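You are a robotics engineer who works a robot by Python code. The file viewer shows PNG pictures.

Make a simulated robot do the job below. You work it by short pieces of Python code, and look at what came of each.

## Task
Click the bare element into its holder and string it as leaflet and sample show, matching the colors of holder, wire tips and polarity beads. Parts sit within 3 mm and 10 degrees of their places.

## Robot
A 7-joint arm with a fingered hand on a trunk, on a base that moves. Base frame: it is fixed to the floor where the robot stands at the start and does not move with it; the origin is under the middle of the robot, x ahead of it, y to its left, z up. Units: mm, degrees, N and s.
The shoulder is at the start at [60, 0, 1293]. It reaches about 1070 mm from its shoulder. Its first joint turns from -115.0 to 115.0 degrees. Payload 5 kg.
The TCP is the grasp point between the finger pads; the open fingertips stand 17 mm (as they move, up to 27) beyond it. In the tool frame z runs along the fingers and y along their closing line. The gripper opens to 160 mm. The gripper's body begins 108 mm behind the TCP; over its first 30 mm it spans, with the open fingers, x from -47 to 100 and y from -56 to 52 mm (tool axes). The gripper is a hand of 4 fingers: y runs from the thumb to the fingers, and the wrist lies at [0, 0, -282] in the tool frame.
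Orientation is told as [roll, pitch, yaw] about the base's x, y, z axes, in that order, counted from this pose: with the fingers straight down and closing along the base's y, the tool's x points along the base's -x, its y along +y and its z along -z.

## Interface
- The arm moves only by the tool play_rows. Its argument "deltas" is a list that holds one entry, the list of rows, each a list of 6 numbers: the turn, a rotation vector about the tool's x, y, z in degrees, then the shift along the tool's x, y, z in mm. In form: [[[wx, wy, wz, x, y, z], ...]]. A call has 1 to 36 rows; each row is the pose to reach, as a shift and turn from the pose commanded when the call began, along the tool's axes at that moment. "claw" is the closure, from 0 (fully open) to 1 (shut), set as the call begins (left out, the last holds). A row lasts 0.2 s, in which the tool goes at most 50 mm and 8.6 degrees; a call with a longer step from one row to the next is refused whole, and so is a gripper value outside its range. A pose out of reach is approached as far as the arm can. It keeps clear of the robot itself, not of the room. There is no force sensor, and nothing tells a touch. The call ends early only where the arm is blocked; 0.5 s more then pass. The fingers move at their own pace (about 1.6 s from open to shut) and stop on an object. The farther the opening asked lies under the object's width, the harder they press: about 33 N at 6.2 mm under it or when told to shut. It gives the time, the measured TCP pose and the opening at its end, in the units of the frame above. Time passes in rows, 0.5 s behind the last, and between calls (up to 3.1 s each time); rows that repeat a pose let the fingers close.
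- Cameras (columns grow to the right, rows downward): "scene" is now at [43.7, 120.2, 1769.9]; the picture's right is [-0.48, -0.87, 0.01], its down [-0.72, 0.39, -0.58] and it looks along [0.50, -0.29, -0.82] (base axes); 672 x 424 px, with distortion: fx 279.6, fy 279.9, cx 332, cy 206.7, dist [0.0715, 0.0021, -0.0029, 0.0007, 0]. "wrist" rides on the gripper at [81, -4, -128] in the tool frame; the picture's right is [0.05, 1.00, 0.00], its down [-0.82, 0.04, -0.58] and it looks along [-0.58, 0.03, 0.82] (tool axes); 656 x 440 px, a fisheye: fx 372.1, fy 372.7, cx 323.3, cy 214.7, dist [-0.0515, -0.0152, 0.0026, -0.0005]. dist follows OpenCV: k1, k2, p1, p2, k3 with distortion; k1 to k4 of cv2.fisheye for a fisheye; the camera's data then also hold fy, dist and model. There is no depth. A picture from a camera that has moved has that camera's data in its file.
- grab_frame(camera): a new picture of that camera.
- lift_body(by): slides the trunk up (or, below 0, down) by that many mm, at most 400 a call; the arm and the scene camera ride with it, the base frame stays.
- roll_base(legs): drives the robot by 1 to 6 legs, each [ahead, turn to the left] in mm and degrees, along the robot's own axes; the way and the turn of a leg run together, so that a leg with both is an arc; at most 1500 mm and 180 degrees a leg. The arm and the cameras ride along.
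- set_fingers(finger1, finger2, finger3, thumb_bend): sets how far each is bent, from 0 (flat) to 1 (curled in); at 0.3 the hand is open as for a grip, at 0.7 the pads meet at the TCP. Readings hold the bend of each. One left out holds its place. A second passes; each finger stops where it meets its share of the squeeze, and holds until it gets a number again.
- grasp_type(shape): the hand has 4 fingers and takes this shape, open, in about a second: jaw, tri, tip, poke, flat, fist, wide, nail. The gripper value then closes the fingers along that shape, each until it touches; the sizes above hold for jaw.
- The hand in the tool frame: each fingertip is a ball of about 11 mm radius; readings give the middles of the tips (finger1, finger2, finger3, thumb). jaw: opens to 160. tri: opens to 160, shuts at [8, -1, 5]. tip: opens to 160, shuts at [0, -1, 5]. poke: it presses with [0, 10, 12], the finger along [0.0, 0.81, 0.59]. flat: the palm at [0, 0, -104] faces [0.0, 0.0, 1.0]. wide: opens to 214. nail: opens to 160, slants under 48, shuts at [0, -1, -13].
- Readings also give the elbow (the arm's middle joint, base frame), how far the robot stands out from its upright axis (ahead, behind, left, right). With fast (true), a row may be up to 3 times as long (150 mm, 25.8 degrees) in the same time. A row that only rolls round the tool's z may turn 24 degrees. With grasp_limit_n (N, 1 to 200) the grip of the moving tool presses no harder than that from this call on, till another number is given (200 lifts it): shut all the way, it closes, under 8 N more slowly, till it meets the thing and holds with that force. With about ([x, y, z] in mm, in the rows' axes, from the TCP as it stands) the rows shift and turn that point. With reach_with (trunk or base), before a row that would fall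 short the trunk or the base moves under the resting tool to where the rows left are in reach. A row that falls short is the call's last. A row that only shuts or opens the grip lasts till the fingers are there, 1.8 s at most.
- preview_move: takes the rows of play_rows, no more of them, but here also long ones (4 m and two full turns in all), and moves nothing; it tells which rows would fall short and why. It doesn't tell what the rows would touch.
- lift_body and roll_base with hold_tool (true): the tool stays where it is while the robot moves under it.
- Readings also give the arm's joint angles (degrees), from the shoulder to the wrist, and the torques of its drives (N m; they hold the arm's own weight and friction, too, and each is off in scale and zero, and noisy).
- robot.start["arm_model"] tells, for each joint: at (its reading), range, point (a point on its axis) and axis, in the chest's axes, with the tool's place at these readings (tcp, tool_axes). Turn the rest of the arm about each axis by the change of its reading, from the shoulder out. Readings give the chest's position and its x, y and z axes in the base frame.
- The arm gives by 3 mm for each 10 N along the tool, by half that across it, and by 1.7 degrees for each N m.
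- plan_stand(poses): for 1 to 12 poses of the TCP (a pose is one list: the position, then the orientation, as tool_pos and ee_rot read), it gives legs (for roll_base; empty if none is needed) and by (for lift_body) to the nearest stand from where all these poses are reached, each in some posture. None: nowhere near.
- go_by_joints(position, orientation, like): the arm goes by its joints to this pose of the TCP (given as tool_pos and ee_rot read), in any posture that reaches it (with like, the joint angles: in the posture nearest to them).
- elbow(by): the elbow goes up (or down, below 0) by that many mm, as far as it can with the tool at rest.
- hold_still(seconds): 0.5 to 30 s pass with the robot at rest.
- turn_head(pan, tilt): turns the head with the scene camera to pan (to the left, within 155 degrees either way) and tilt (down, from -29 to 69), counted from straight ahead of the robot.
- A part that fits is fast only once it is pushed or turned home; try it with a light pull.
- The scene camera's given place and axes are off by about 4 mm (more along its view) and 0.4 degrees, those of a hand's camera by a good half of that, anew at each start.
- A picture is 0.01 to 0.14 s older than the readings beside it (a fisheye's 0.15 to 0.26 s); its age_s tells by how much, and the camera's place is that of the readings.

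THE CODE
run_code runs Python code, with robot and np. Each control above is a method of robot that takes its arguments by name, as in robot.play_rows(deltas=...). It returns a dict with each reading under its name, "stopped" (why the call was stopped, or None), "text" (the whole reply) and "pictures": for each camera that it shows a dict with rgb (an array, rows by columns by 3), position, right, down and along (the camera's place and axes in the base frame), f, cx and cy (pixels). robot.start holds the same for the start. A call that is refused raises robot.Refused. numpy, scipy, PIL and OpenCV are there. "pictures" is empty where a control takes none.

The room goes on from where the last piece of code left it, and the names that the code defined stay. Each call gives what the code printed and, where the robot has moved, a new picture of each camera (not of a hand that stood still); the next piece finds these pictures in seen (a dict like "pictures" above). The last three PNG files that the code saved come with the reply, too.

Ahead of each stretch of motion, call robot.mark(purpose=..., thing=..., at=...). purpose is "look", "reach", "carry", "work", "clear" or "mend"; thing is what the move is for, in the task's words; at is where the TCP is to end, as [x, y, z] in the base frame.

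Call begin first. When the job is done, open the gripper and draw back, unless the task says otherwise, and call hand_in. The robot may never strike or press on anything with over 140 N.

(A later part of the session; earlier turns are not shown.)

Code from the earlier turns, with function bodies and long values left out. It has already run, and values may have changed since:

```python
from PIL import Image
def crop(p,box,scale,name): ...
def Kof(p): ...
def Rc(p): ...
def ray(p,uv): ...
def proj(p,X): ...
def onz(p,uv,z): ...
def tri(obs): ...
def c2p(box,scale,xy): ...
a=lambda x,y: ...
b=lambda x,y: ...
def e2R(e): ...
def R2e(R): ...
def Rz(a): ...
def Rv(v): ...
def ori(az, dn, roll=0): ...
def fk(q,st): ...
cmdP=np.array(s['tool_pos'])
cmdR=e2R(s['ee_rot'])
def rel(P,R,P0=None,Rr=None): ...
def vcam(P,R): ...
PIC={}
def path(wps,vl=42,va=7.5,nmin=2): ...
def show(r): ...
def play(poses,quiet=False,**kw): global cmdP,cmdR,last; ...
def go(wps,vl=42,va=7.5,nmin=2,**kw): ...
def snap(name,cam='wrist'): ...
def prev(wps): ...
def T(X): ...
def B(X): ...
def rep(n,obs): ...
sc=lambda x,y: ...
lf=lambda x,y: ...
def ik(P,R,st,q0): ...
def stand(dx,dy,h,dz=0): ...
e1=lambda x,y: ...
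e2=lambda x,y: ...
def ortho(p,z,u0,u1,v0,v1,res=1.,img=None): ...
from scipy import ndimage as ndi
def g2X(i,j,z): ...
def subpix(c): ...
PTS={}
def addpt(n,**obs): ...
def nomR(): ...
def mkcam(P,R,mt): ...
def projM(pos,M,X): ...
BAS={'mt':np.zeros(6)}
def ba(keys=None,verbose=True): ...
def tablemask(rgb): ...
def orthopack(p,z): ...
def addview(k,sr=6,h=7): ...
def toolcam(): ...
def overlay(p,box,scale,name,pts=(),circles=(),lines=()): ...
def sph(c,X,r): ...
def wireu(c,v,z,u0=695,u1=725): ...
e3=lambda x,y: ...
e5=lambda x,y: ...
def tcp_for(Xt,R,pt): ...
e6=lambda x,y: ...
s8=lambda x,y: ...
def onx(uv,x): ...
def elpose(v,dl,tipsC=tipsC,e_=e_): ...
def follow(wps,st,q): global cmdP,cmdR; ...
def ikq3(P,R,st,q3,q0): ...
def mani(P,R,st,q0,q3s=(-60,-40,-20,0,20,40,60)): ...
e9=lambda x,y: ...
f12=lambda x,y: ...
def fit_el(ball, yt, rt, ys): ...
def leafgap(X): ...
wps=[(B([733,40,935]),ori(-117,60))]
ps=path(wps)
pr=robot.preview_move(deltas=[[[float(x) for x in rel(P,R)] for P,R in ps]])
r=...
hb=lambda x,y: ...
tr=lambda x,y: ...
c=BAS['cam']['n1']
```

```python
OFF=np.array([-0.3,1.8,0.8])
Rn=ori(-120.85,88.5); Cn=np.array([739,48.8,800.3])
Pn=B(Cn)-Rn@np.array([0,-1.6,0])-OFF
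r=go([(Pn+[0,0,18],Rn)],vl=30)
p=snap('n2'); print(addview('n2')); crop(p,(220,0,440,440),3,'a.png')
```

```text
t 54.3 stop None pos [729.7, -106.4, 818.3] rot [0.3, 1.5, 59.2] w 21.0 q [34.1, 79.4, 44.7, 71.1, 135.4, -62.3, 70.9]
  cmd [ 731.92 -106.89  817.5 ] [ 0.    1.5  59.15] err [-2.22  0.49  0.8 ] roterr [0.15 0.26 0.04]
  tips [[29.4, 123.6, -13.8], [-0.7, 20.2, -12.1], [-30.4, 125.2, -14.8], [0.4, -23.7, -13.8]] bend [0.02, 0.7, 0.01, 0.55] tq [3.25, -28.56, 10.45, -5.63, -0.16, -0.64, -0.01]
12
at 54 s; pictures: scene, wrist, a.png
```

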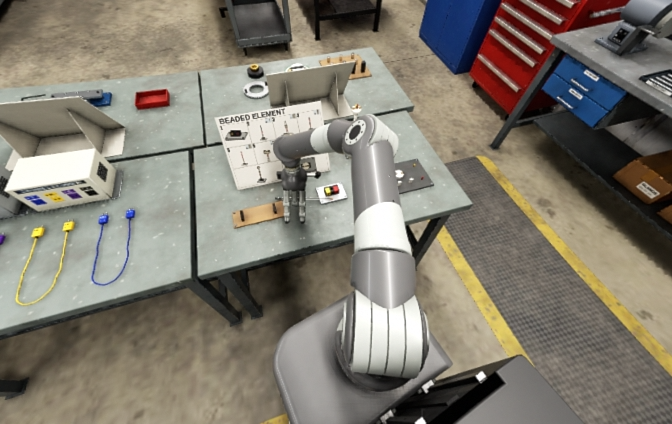

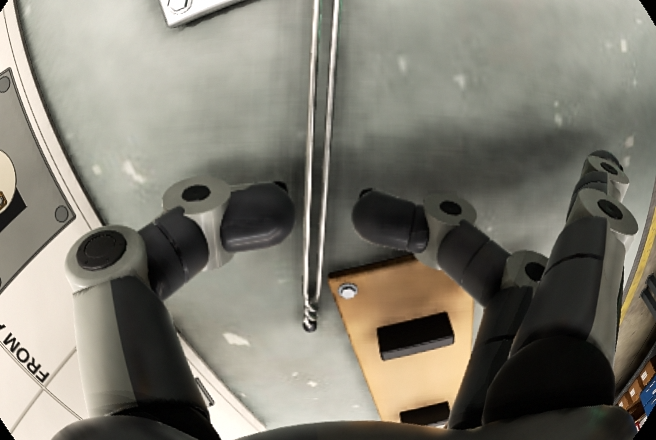

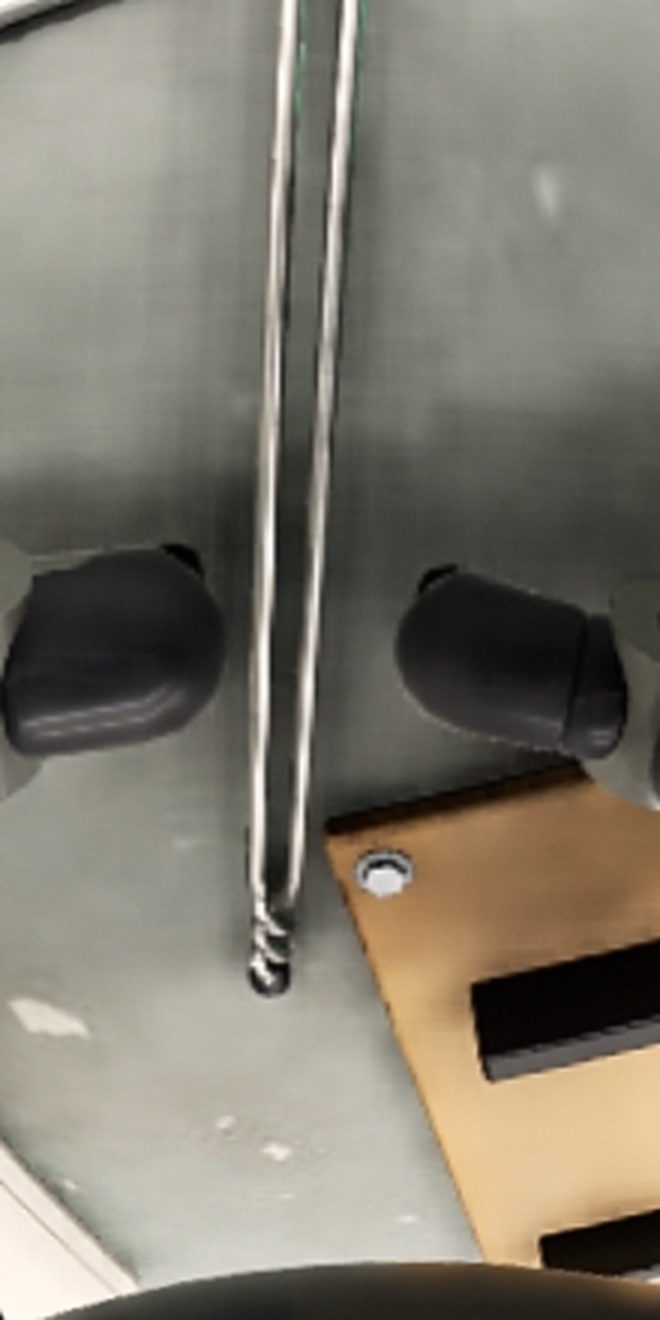

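```python
addpt('bsFR',n2=f12(383,873)); addpt('ball2',n2=f12(269,975),n1=f12(239,954)); addpt('hsFL',n2=(180,2))
del PTS['hsFL']['n2']
ba(verbose=False); print(T(BAS['X']['ball2']))
c=BAS['cam']['n2'];P,R=BAS['tool']['n2']; print('tool',T(P),P-cmdP)
def rowpk(img,v,u0,u1):
    g=img[v-1:v+2,u0:u1].astype(float).mean((0,2)); return g.round()
for q1,q2,z in [((288,30),(348,30),808),((272,350),(328,350),807),((262,600),(312,600),806.2),((259,850),(298,850),804.7)]:
    A,Bq=onz(c,f12(*q1),z),onz(c,f12(*q2),z); print(R.T@(A-P),R.T@(Bq-P),R.T@((A+Bq)/2-P))
print('ball',R.T@(onz(c,f12(269,975),803.5)-P))
tc=toolcam()
for q in [(225,640),(397,640)]:
    d=ray(tc,f12(*q)); print(tc['position']+d*(-13-tc['position'][2])/d[2])
```

```text
mount [ 0.97 -0.51  0.74 -0.27 -0.16 -0.  ] +- [0.31 0.25 0.34 0.04 0.03 0.04] zt 799.22 +- 0.44
[769.9  138.36 804.36]
tool [736.17  48.09 817.99] [-1.84  0.88  0.49]
[73.46 -6.37 12.21] [73.85  0.83 12.26] [73.66 -2.77 12.24]
[30.47 -6.46 11.9 ] [30.81  0.88 11.95] [30.64 -2.79 11.92]
[-8.55 -6.53 11.5 ] [-8.22  0.85 11.55] [-8.39 -2.84 11.53]
[-61.11  -5.73  11.4 ] [-60.79   1.16  11.44] [-60.95  -2.29  11.42]
ball [-97.77  -3.02  11.49]
[  1.32 -10.65 -13.  ]
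[  2.37  10.76 -13.  ]
at 54 s; pictures: none, as the robot has not moved
```

```python
r=go([(cmdP+cmdR@np.array([0,-2.6,0])+[0,0,-18.3],cmdR)],vl=9)
snap('n3')
r=play([(cmdP,cmdR)],claw=1.0,grasp_limit_n=4)
p=snap('n4'); crop(PIC['n3'],(250,130,400,350),5,'a.png'); crop(p,(250,130,400,350),5,'b.png')
```

```text
t 55.8 stop None pos [733.4, -106.6, 801.3] rot [0.3, 1.5, 59.2] w 21.0 q [33.2, 81.5, 44.2, 68.7, 134.9, -61.7, 70.0]
  cmd [ 734.16 -108.23  799.2 ] [ 0.    1.5  59.15] err [-0.76  1.63  2.1 ] roterr [0.15 0.26 0.04]
  tips [[29.4, 123.6, -13.8], [-0.7, 20.2, -12.1], [-30.4, 125.2, -14.8], [0.4, -23.7, -13.8]] bend [0.02, 0.7, 0.01, 0.55] tq [2.85, -28.07, 10.21, -5.89, -0.21, -0.43, -0.11]
t 57.1 stop None pos [733.5, -106.4, 801.3] rot [0.4, 1.5, 59.2] w 5.9 q [33.1, 81.6, 44.2, 68.5, 135.1, -61.9, 69.9]
  cmd [ 734.16 -108.23  799.2 ] [ 0.    1.5  59.15] err [-0.66  1.83  2.1 ] roterr [0.2  0.34 0.04]
  tips [[29.4, 115.9, -6.9], [0.5, 11.6, -12.0], [-30.6, 118.0, -9.7], [0.1, -17.4, -13.9]] bend [0.08, 0.74, 0.08, 0.59] tq [2.73, -27.59, 10.2, -6.37, -0.37, -0.39, -0.08]
at 57 s; pictures: scene, wrist, a.png, b.png
```

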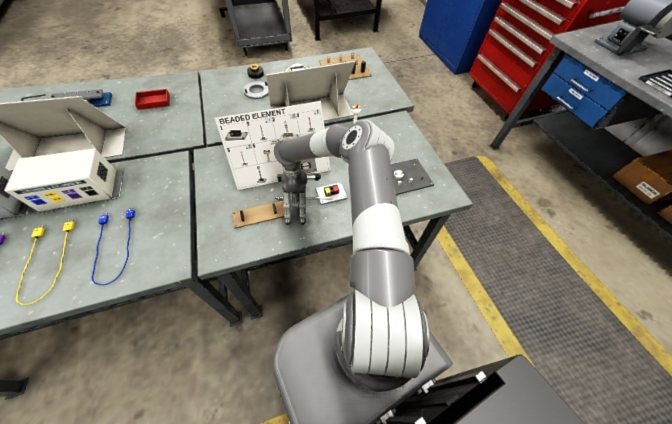

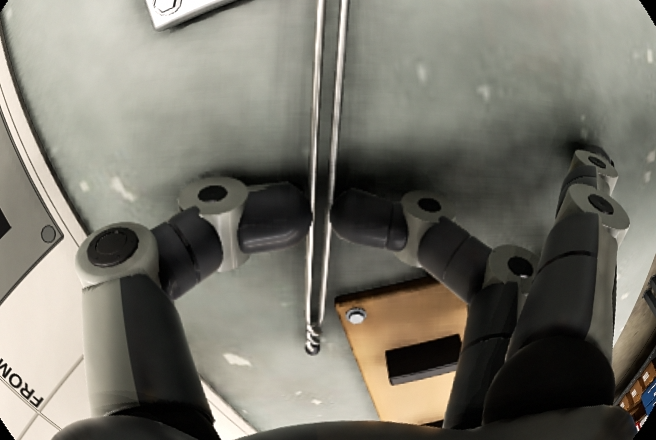

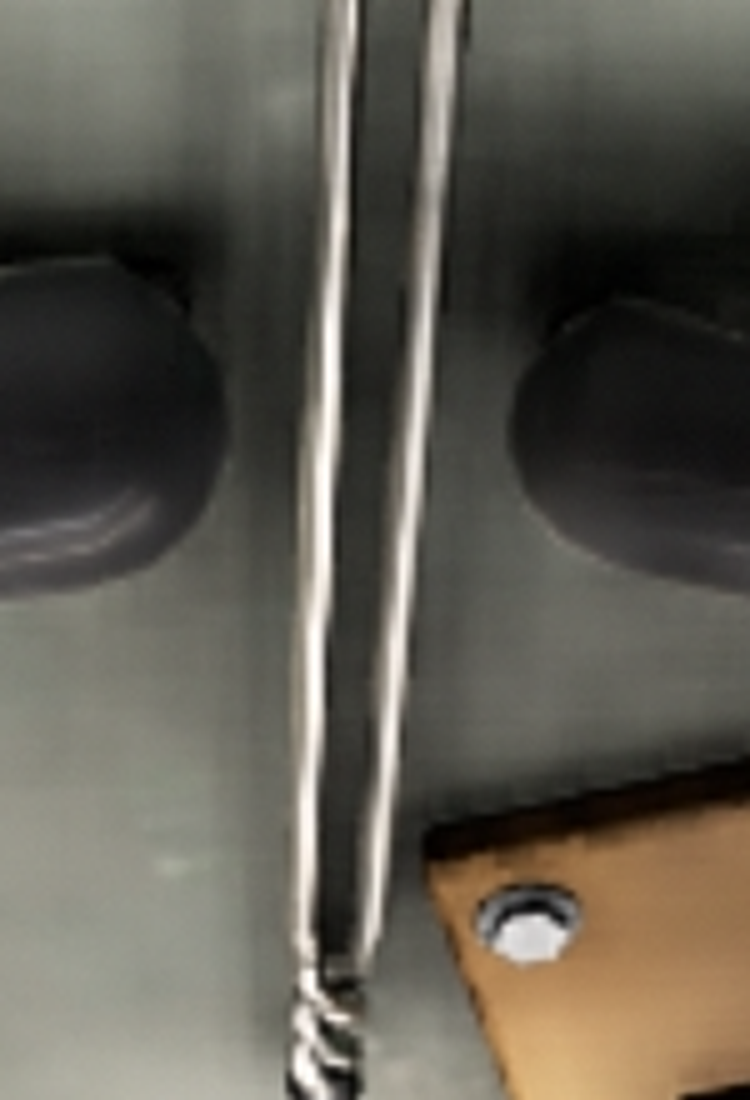

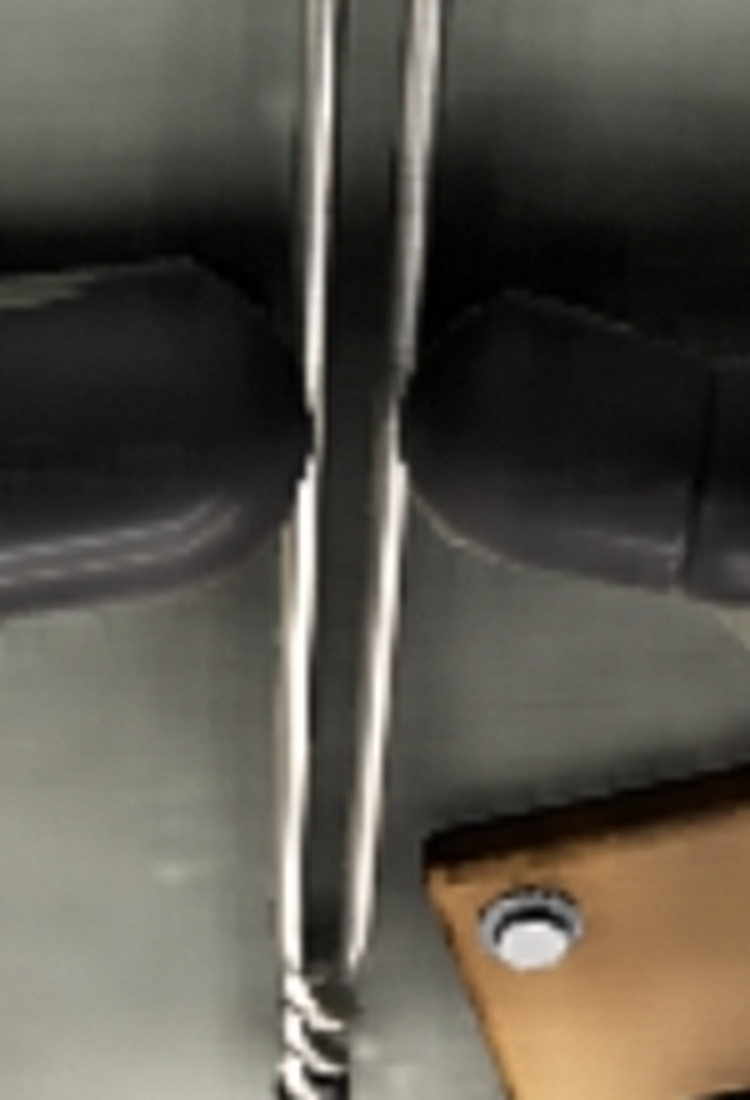

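```python
robot.mark(purpose='carry',thing='bare element',at=[float(x) for x in B([728.5,-97,960])])
r=play([(cmdP+[0,0,d],cmdR) for d in (3,8,16)])
p=snap('n5'); crop(p,(250,130,400,370),5,'a.png')
```

```text
t 58.9 stop None pos [732.5, -104.1, 815.7] rot [0.3, 1.5, 59.2] w 0.1 q [33.5, 79.9, 44.6, 70.0, 135.8, -62.5, 70.5]
  cmd [ 734.16 -108.23  815.2 ] [ 0.    1.5  59.15] err [-1.66  4.13  0.5 ] roterr [0.15 0.26 0.04]
  tips [[29.4, 115.9, -6.9], [-0.2, 7.5, -11.4], [-29.9, 115.2, -7.8], [0.3, -11.3, -14.1]] bend [0.09, 0.75, 0.1, 0.85] tq [2.83, -29.88, 9.6, -6.13, -0.27, -0.71, -0.02]
at 59 s; pictures: scene, wrist, a.png
```

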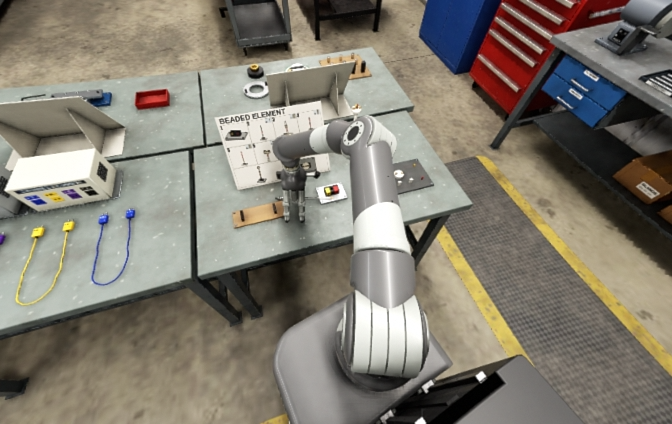

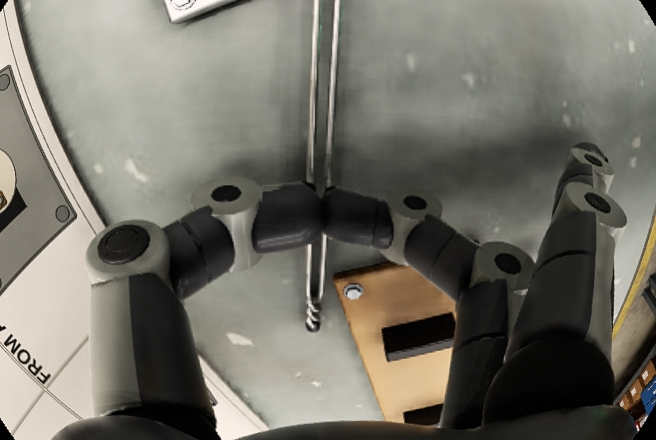

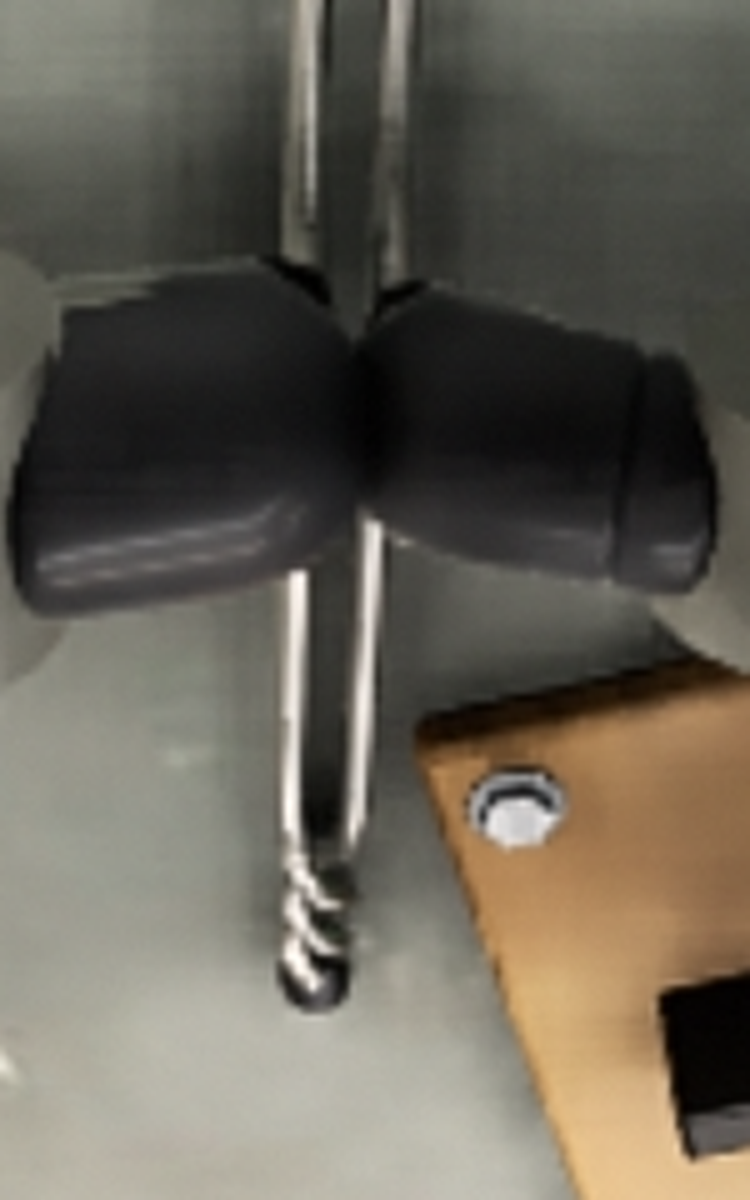

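```python
print(addview('n3'),addview('n4'),addview('n5'))
robot.mark(purpose='mend',thing='bare element',at=[float(x) for x in cmdP-[0,0,12]])
def W(w): return float(1-w/160)
r=play([(cmdP,cmdR)],claw=W(9),grasp_limit_n=200); snap('t1')
r=play([(cmdP,cmdR)],claw=W(1.5)); snap('t2')
def bright(p,g=0.55): return {'rgb':(255*(p['rgb']/255.)**g).astype(np.uint8)}
ims=[Image.fromarray(bright(PIC[k])['rgb']).crop((250,165,400,260)).resize((1200,760),Image.BICUBIC) for k in ('t1','t2')]
Image.fromarray(np.vstack([np.array(i) for i in ims])).save('a.png')
```

```text
9 11 12
t 60.1 stop None pos [732.5, -104.3, 815.7] rot [0.3, 1.5, 59.2] w 8.2 q [33.5, 79.9, 44.6, 70.0, 135.8, -62.4, 70.5]
  cmd [ 734.16 -108.23  815.2 ] [ 0.    1.5  59.15] err [-1.66  3.93  0.5 ] roterr [0.15 0.26 0.04]
  tips [[29.5, 124.5, -15.2], [0.1, 15.5, -12.0], [-30.5, 124.8, -15.4], [0.2, -16.6, -14.5]] bend [0.01, 0.73, 0.01, 0.59] tq [3.16, -28.51, 10.36, -5.89, -0.16, -0.81, -0.13]
t 61.0 stop None pos [732.5, -104.3, 815.7] rot [0.3, 1.5, 59.2] w 0.2 q [33.5, 79.9, 44.6, 70.0, 135.7, -62.4, 70.5]
  cmd [ 734.16 -108.23  815.2 ] [ 0.    1.5  59.15] err [-1.66  3.93  0.5 ] roterr [0.15 0.26 0.04]
  tips [[29.4, 123.4, -13.1], [0.2, 8.0, -11.9], [-29.9, 122.2, -12.8], [-0.7, -10.1, -14.1]] bend [0.03, 0.75, 0.03, 0.85] tq [2.4, -29.12, 9.98, -6.01, 0.01, -0.7, -0.1]
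at 61 s; pictures: scene, wrist, a.png
```

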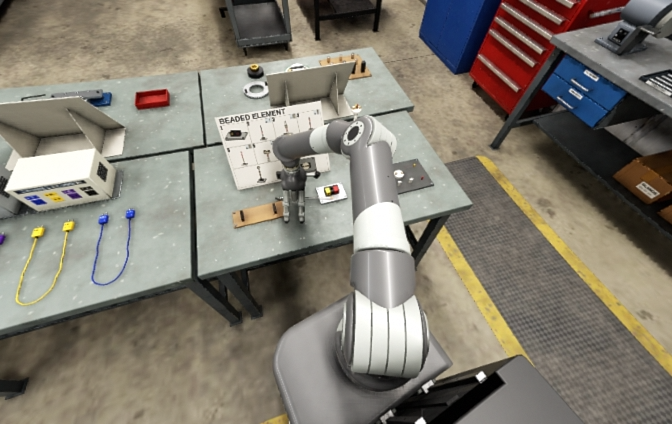

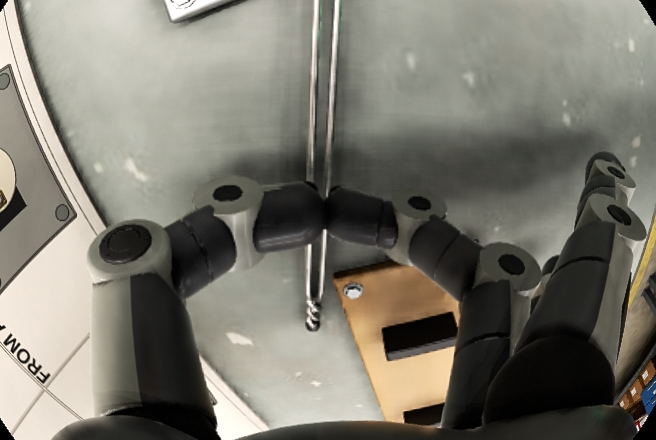

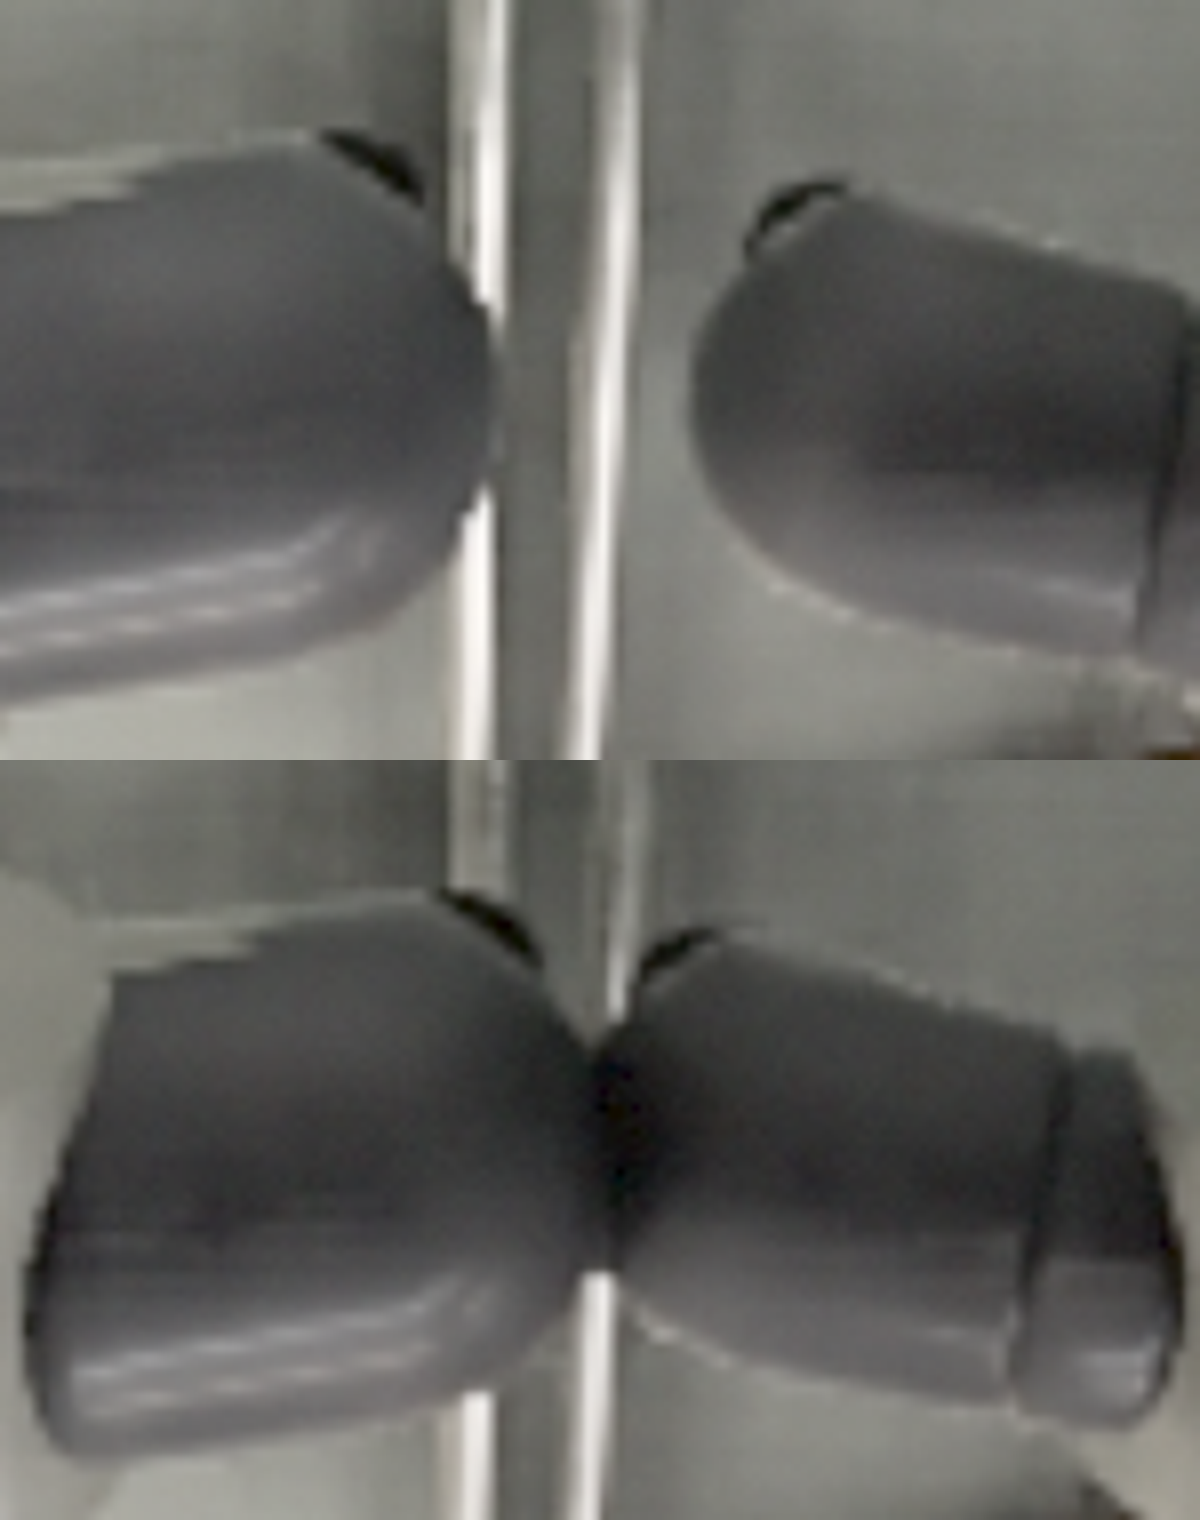

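```python
def caps(p,guess):
    out=[]
    g=p['rgb'].astype(float).mean(2)
    for u,v in guess:
        w=g[v-12:v+13,u-20:u+21]; sm=ndi.gaussian_filter(w,2); i,j=np.unravel_index(sm[6:-6,8:-8].argmin(),sm[6:-6,8:-8].shape); i+=6;j+=8
        th=(w[i,j]+np.percentile(w,70))/2; lab,n=ndi.label(w<th); m=lab==lab[i,j]; ii,jj=np.nonzero(m); out.append((round(u-20+jj.mean(),1),round(v-12+ii.mean(),1),int(m.sum())))
    return [tuple(float(x) for x in o) for o in out]
for k,g in [('n3',[(196,193),(450,208)]),('n4',[(211,192),(428,205)]),('n5',[(226,192),(415,203)]),('t1',[(213,192),(436,205)]),('t2',[(228,192),(418,203)])]: print(k,caps(PIC[k],g))
for w,k in ((5.5,'t3'),(3.2,'t4')):
    r=play([(cmdP,cmdR)],claw=W(w),quiet=True); snap(k); f=r['fingertips']; print(w,r['time_s'],r['grip_width'],f[1],f[3],round(f[1][1]-f[3][1],1),r['bend'],caps(PIC[k],[(220,192),(426,204)]))
ims=[Image.fromarray(bright(PIC[k])['rgb']).crop((250,165,400,260)).resize((1200,760),Image.BICUBIC) for k in ('t3','t4')]
Image.fromarray(np.vstack([np.array(i) for i in ims])).save('a.png')
```

```text
n3 [(195.6, 192.7, 358.0), (450.4, 207.5, 239.0)]
n4 [(212.2, 193.1, 367.0), (429.0, 204.4, 252.0)]
n5 [(225.8, 193.1, 389.0), (414.7, 202.5, 251.0)]
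t1 [(212.4, 193.3, 375.0), (434.6, 205.1, 254.0)]
t2 [(227.3, 192.7, 386.0), (419.4, 202.8, 251.0)]
5.5 62.0 5.2 [0.5, 13.3, -12.5] [-0.1, -15.4, -13.5] 28.7 [0.03, 0.73, 0.02, 0.86] [(217.0, 193.9, 377.0), (429.2, 204.5, 250.0)]
3.2 62.7 3.7 [0.0, 12.2, -11.9] [-0.9, -14.4, -15.1] 26.6 [0.02, 0.74, 0.02, 0.86] [(220.4, 194.1, 383.0), (423.2, 205.0, 263.0)]
at 63 s; pictures: scene, wrist, a.png
```

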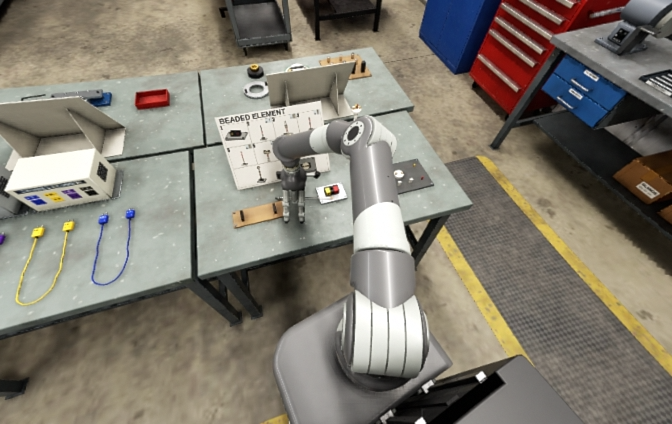

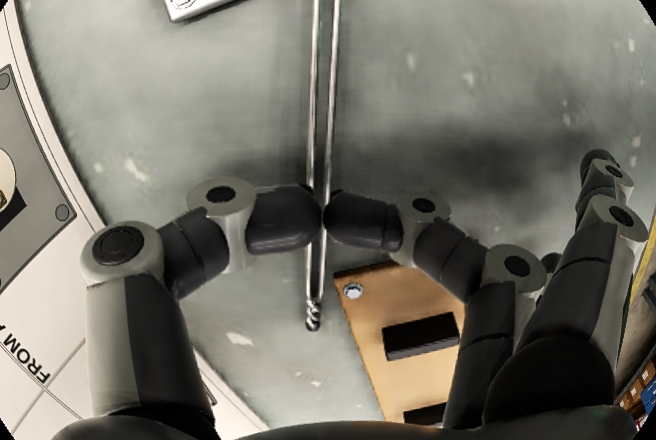

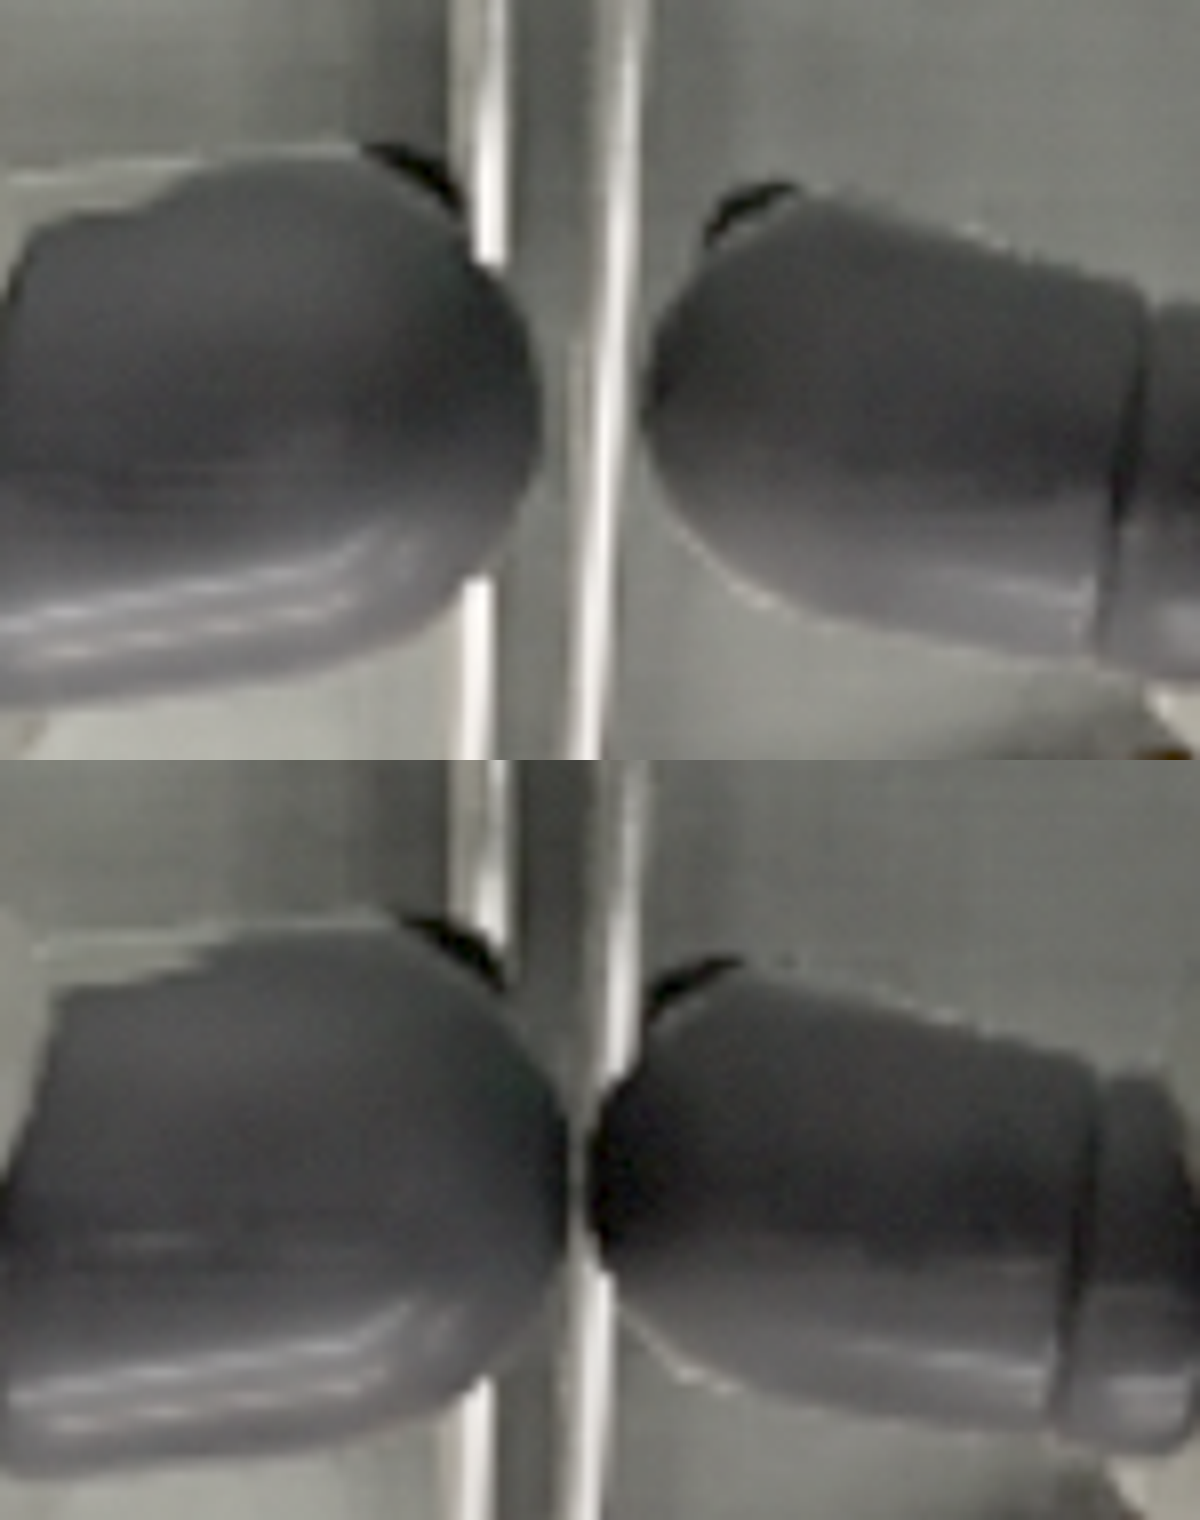

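```python
def G(g): return W(g if g>6.2 else (g+6.2)/2)
n3=lambda x,y:c2p((250,130),5,(x,y))
addpt('bsFR',n3=n3(528,926),n4=n3(530,932),n5=n3(517,810)); addpt('ball2',n3=(313.3,348.3)); del PTS['ball2']['n3']
ba(['el1','el2','el3','el5','tray1','sample','leaf','w0','el9','h1','n1','n2','n3','n4','n5'],verbose=False)
for k in ('n1','n2','n3','n4','n5'): print(k,T(BAS['tool'][k][0]),BAS['tool'][k][0]-PIC[k]['cmdP'])
def wirepos(k,v,u0,u1):
    g=PIC[k]['rgb'][v-3:v+4,u0:u1].astype(float).mean((0,2)); return g
import matplotlib; matplotlib.use('Agg'); import matplotlib.pyplot as plt
fig,ax=plt.subplots(2,2,figsize=(12,8))
for a_,(k,v) in zip(ax.ravel(),[('n3',60),('n3',140),('t4',60),('t4',140)]):
    a_.plot(np.arange(300,360),wirepos(k,v,300,360),'.-'); a_.set_title(f'{k} {v}'); a_.grid()
plt.savefig('a.png')
```

```text
mount [ 1.21 -0.37  0.46 -0.24 -0.17 -0.03] +- [0.34 0.25 0.37 0.05 0.04 0.04] zt 799.93 +- 0.45
n1 [732.8   41.73 936.13] [0.16 1.73 1.13]
n2 [736.18  48.38 818.19] [-1.77  1.15  0.69]
n3 [739.12  48.17 800.95] [-1.17  1.67  1.75]
n4 [739.21  47.95 800.26] [-1.13  1.43  1.06]
n5 [739.13  49.   816.2 ] [-0.99  2.48  1.  ]
Traceback (most recent call last):
  File "code47", line 9, in <module>
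    import matplotlib; matplotlib.use('Agg'); import matplotlib.pyplot as plt
    ^^^^^^^^^^^^^^^^^
ModuleNotFoundError: No module named 'matplotlib'
at 63 s; pictures: none, as the robot has not moved
```

```python
r=play([(cmdP,cmdR)],claw=W(17),quiet=True)
P0=cmdP.copy(); P0[2]=801.8
r=go([(P0,cmdR)],vl=8,quiet=True)
r=play([(cmdP,cmdR)],claw=G(0.8)); snap('n6')
r=play([(cmdP+[0,0,d],cmdR) for d in (2,6,10)]); snap('n7')
def side(ks,box,sc,name,g=0.6):
    ims=[np.array(Image.fromarray(bright(PIC[k],g)['rgb']).crop(box).resize((int((box[2]-box[0])*sc),int((box[3]-box[1])*sc)),Image.BICUBIC)) for k in ks]
    Image.fromarray(np.hstack(ims)).save(name)
side(['n6','n7'],(260,130,380,370),5,'a.png')
print(caps(PIC['n6'],[(220,192),(426,204)]),caps(PIC['n7'],[(220,192),(426,204)]))
```

```text
t 65.8 stop None pos [732.5, -107.3, 803.8] rot [0.3, 1.5, 59.2] w 5.8 q [33.2, 81.2, 44.1, 68.9, 135.2, -61.7, 70.0]
  cmd [ 734.16 -108.23  801.8 ] [ 0.    1.5  59.15] err [-1.66  0.93  2.  ] roterr [0.15 0.26 0.04]
  tips [[29.7, 115.4, -6.1], [0.0, 11.3, -12.7], [-30.2, 116.7, -8.2], [0.2, -13.9, -14.2]] bend [0.09, 0.75, 0.09, 0.87] tq [3.9, -28.53, 9.1, -4.96, -0.14, -0.68, -0.05]
t 66.9 stop None pos [731.4, -107.1, 812.2] rot [0.3, 1.5, 59.2] w 2.4 q [33.5, 80.2, 44.3, 69.7, 135.7, -62.1, 70.2]
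  cmd [ 734.16 -108.23  811.8 ] [ 0.    1.5  59.15] err [-2.76  1.13  0.4 ] roterr [0.15 0.26 0.04]
  tips [[30.2, 109.2, -3.7], [-0.4, 10.0, -13.0], [-30.4, 106.4, -2.0], [-0.1, -15.5, -14.3]] bend [0.15, 0.75, 0.17, 0.86] tq [1.68, -28.69, 10.85, -5.83, -0.08, -0.63, -0.12]
[(216.4, 194.3, 372.0), (425.1, 205.0, 258.0)] [(217.9, 193.9, 382.0), (423.4, 204.4, 250.0)]
at 67 s; pictures: scene, wrist, a.png
```

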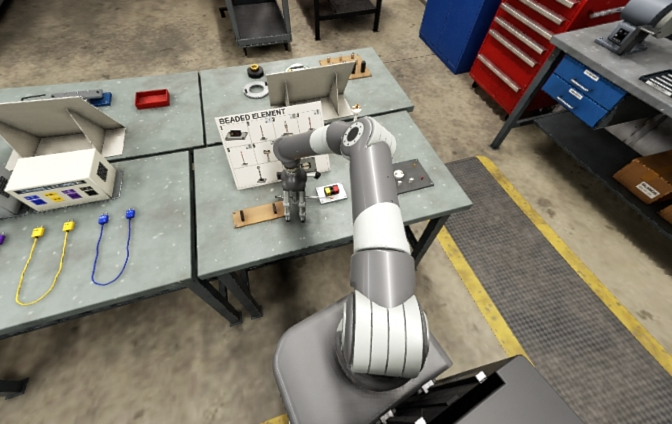

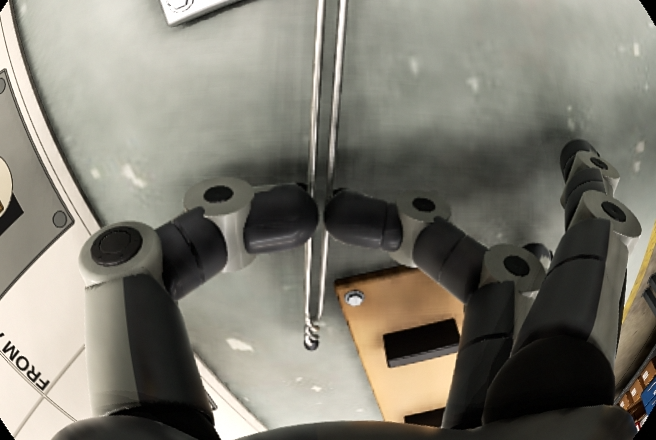

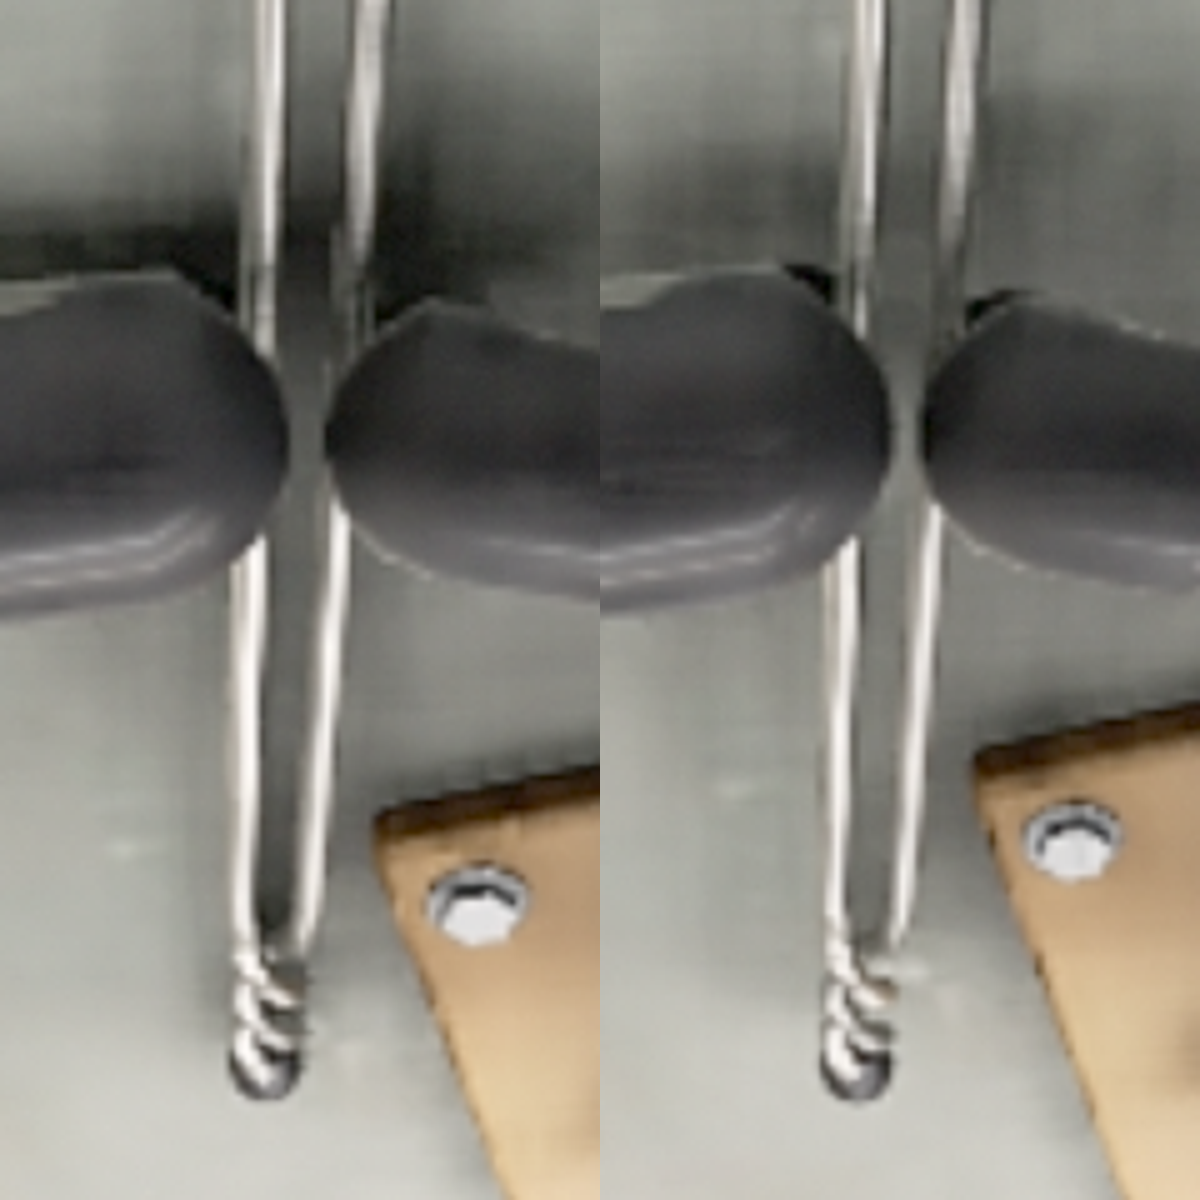

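```python
r=robot.hold_still(seconds=3); last=r; show(r); snap('n8')
side(['n7','n8'],(260,130,380,370),5,'a.png')
print(caps(PIC['n8'],[(220,192),(426,204)]))
```

```text
t 69.9 stop None pos [731.6, -107.1, 812.5] rot [0.3, 1.5, 59.2] w 3.0 q [33.4, 80.2, 44.3, 69.6, 135.7, -62.2, 70.2]
  cmd [ 734.16 -108.23  811.8 ] [ 0.    1.5  59.15] err [-2.56  1.13  0.7 ] roterr [0.15 0.26 0.04]
  tips [[29.6, 125.3, -15.3], [-0.3, 12.3, -13.0], [-30.2, 124.4, -15.1], [-0.1, -15.5, -14.3]] bend [0.01, 0.74, 0.01, 0.85] tq [2.32, -29.58, 11.06, -6.45, -0.18, -0.72, -0.12]
[(218.4, 193.1, 375.0), (426.8, 204.1, 245.0)]
at 70 s; pictures: scene, wrist, a.png
```

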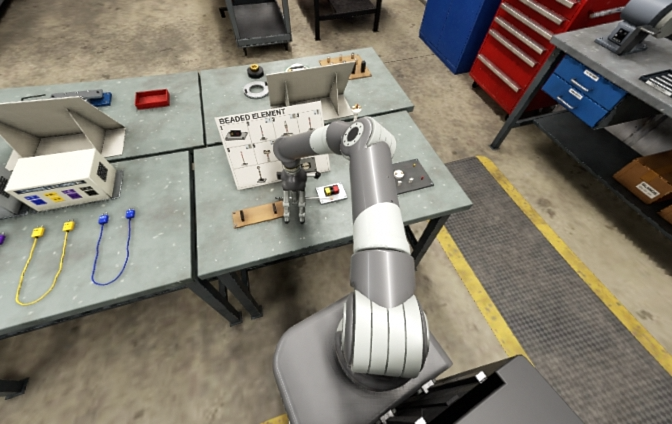

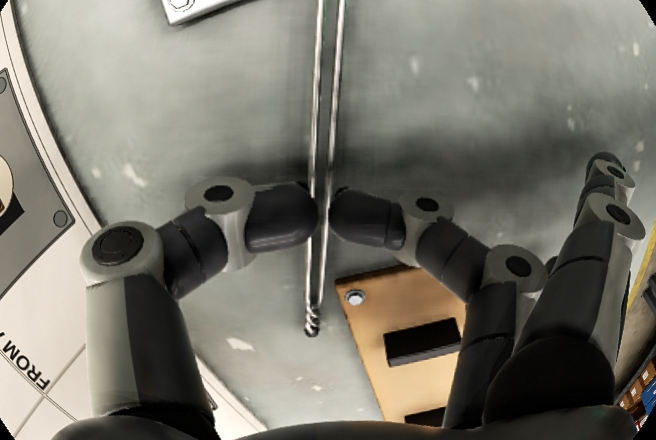

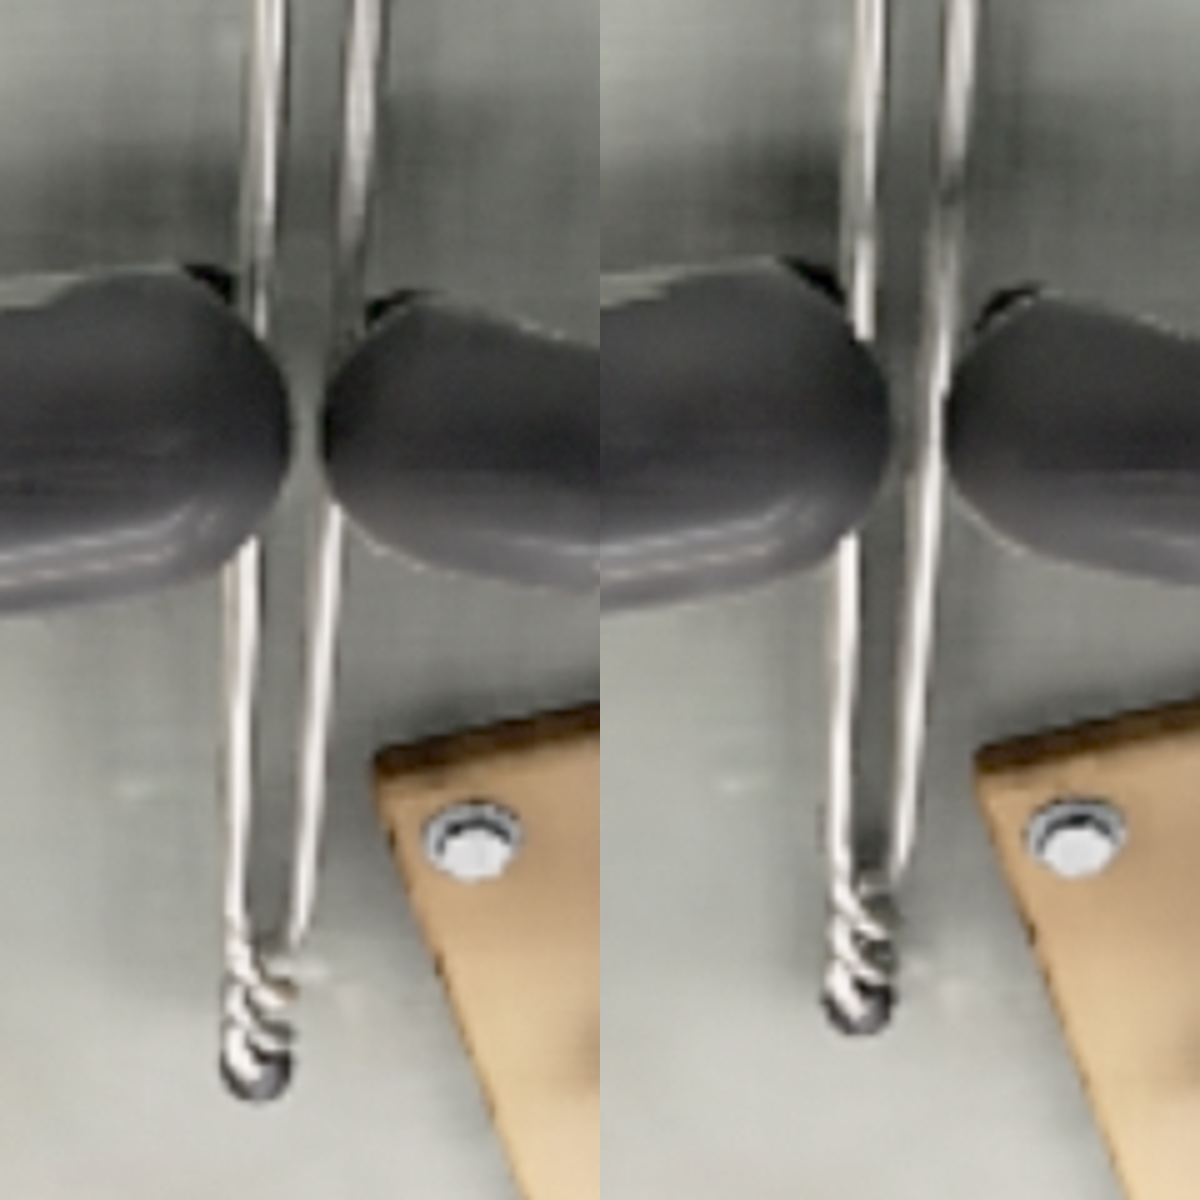

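```python
r=play([(cmdP,cmdR)],claw=W(15),quiet=True)
P0=cmdP.copy(); P0[2]=801.3
r=go([(P0,cmdR)],vl=8,quiet=True)
r=play([(cmdP,cmdR)],claw=1.0,grasp_limit_n=3); snap('n9')
r=play([(cmdP+[0,0,d],cmdR) for d in (2,6,10)]); snap('n10')
r=robot.hold_still(seconds=1.5); last=r; show(r); snap('n11')
side(['n9','n10','n11'],(265,130,375,370),4.5,'a.png')
for k in ('n9','n10','n11'): print(caps(PIC[k],[(220,192),(426,204)]))
```

```text
t 72.8 stop None pos [733.1, -106.9, 801.4] rot [0.3, 1.5, 59.2] w 5.0 q [33.1, 81.4, 44.0, 68.6, 135.3, -61.6, 69.8]
  cmd [ 734.16 -108.23  801.3 ] [ 0.    1.5  59.15] err [-1.06  1.33  0.1 ] roterr [0.15 0.26 0.04]
  tips [[30.0, 118.9, -9.6], [-0.3, 12.4, -12.4], [-29.1, 117.7, -8.7], [-0.1, -15.6, -13.6]] bend [0.07, 0.74, 0.07, 0.6] tq [2.64, -29.34, 8.83, -5.98, -0.11, -0.65, 0.0]
t 73.9 stop None pos [733.6, -106.0, 811.3] rot [0.2, 1.4, 59.2] w 3.4 q [33.4, 80.2, 44.3, 69.5, 135.8, -62.2, 70.1]
  cmd [ 734.16 -108.23  811.3 ] [ 0.    1.5  59.15] err [-0.56  2.23  0.  ] roterr [0.19 0.12 0.04]
  tips [[30.1, 110.8, -4.1], [-0.3, 10.5, -12.3], [-29.5, 111.0, -3.6], [0.1, -15.3, -14.2]] bend [0.14, 0.74, 0.14, 0.86] tq [3.21, -29.17, 11.38, -6.74, -0.05, -0.62, -0.16]
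t 75.4 stop None pos [733.7, -105.7, 811.2] rot [0.2, 1.6, 59.2] w 3.0 q [33.3, 80.2, 44.3, 69.5, 135.9, -62.2, 70.1]
  cmd [ 734.16 -108.23  811.3 ] [ 0.    1.5  59.15] err [-0.46  2.53 -0.1 ] roterr [0.02 0.22 0.04]
  tips [[30.1, 110.8, -4.1], [-0.3, 10.5, -12.3], [-29.5, 111.0, -3.6], [0.1, -15.3, -14.2]] bend [0.14, 0.74, 0.14, 0.86] tq [2.27, -29.72, 10.0, -6.27, -0.16, -0.62, -0.16]
[(214.3, 193.1, 362.0), (429.1, 204.6, 256.0)]
[(217.2, 193.6, 371.0), (424.3, 204.2, 247.0)]
[(217.8, 193.7, 372.0), (424.8, 204.1, 247.0)]
at 75 s; pictures: scene, wrist, a.png
```

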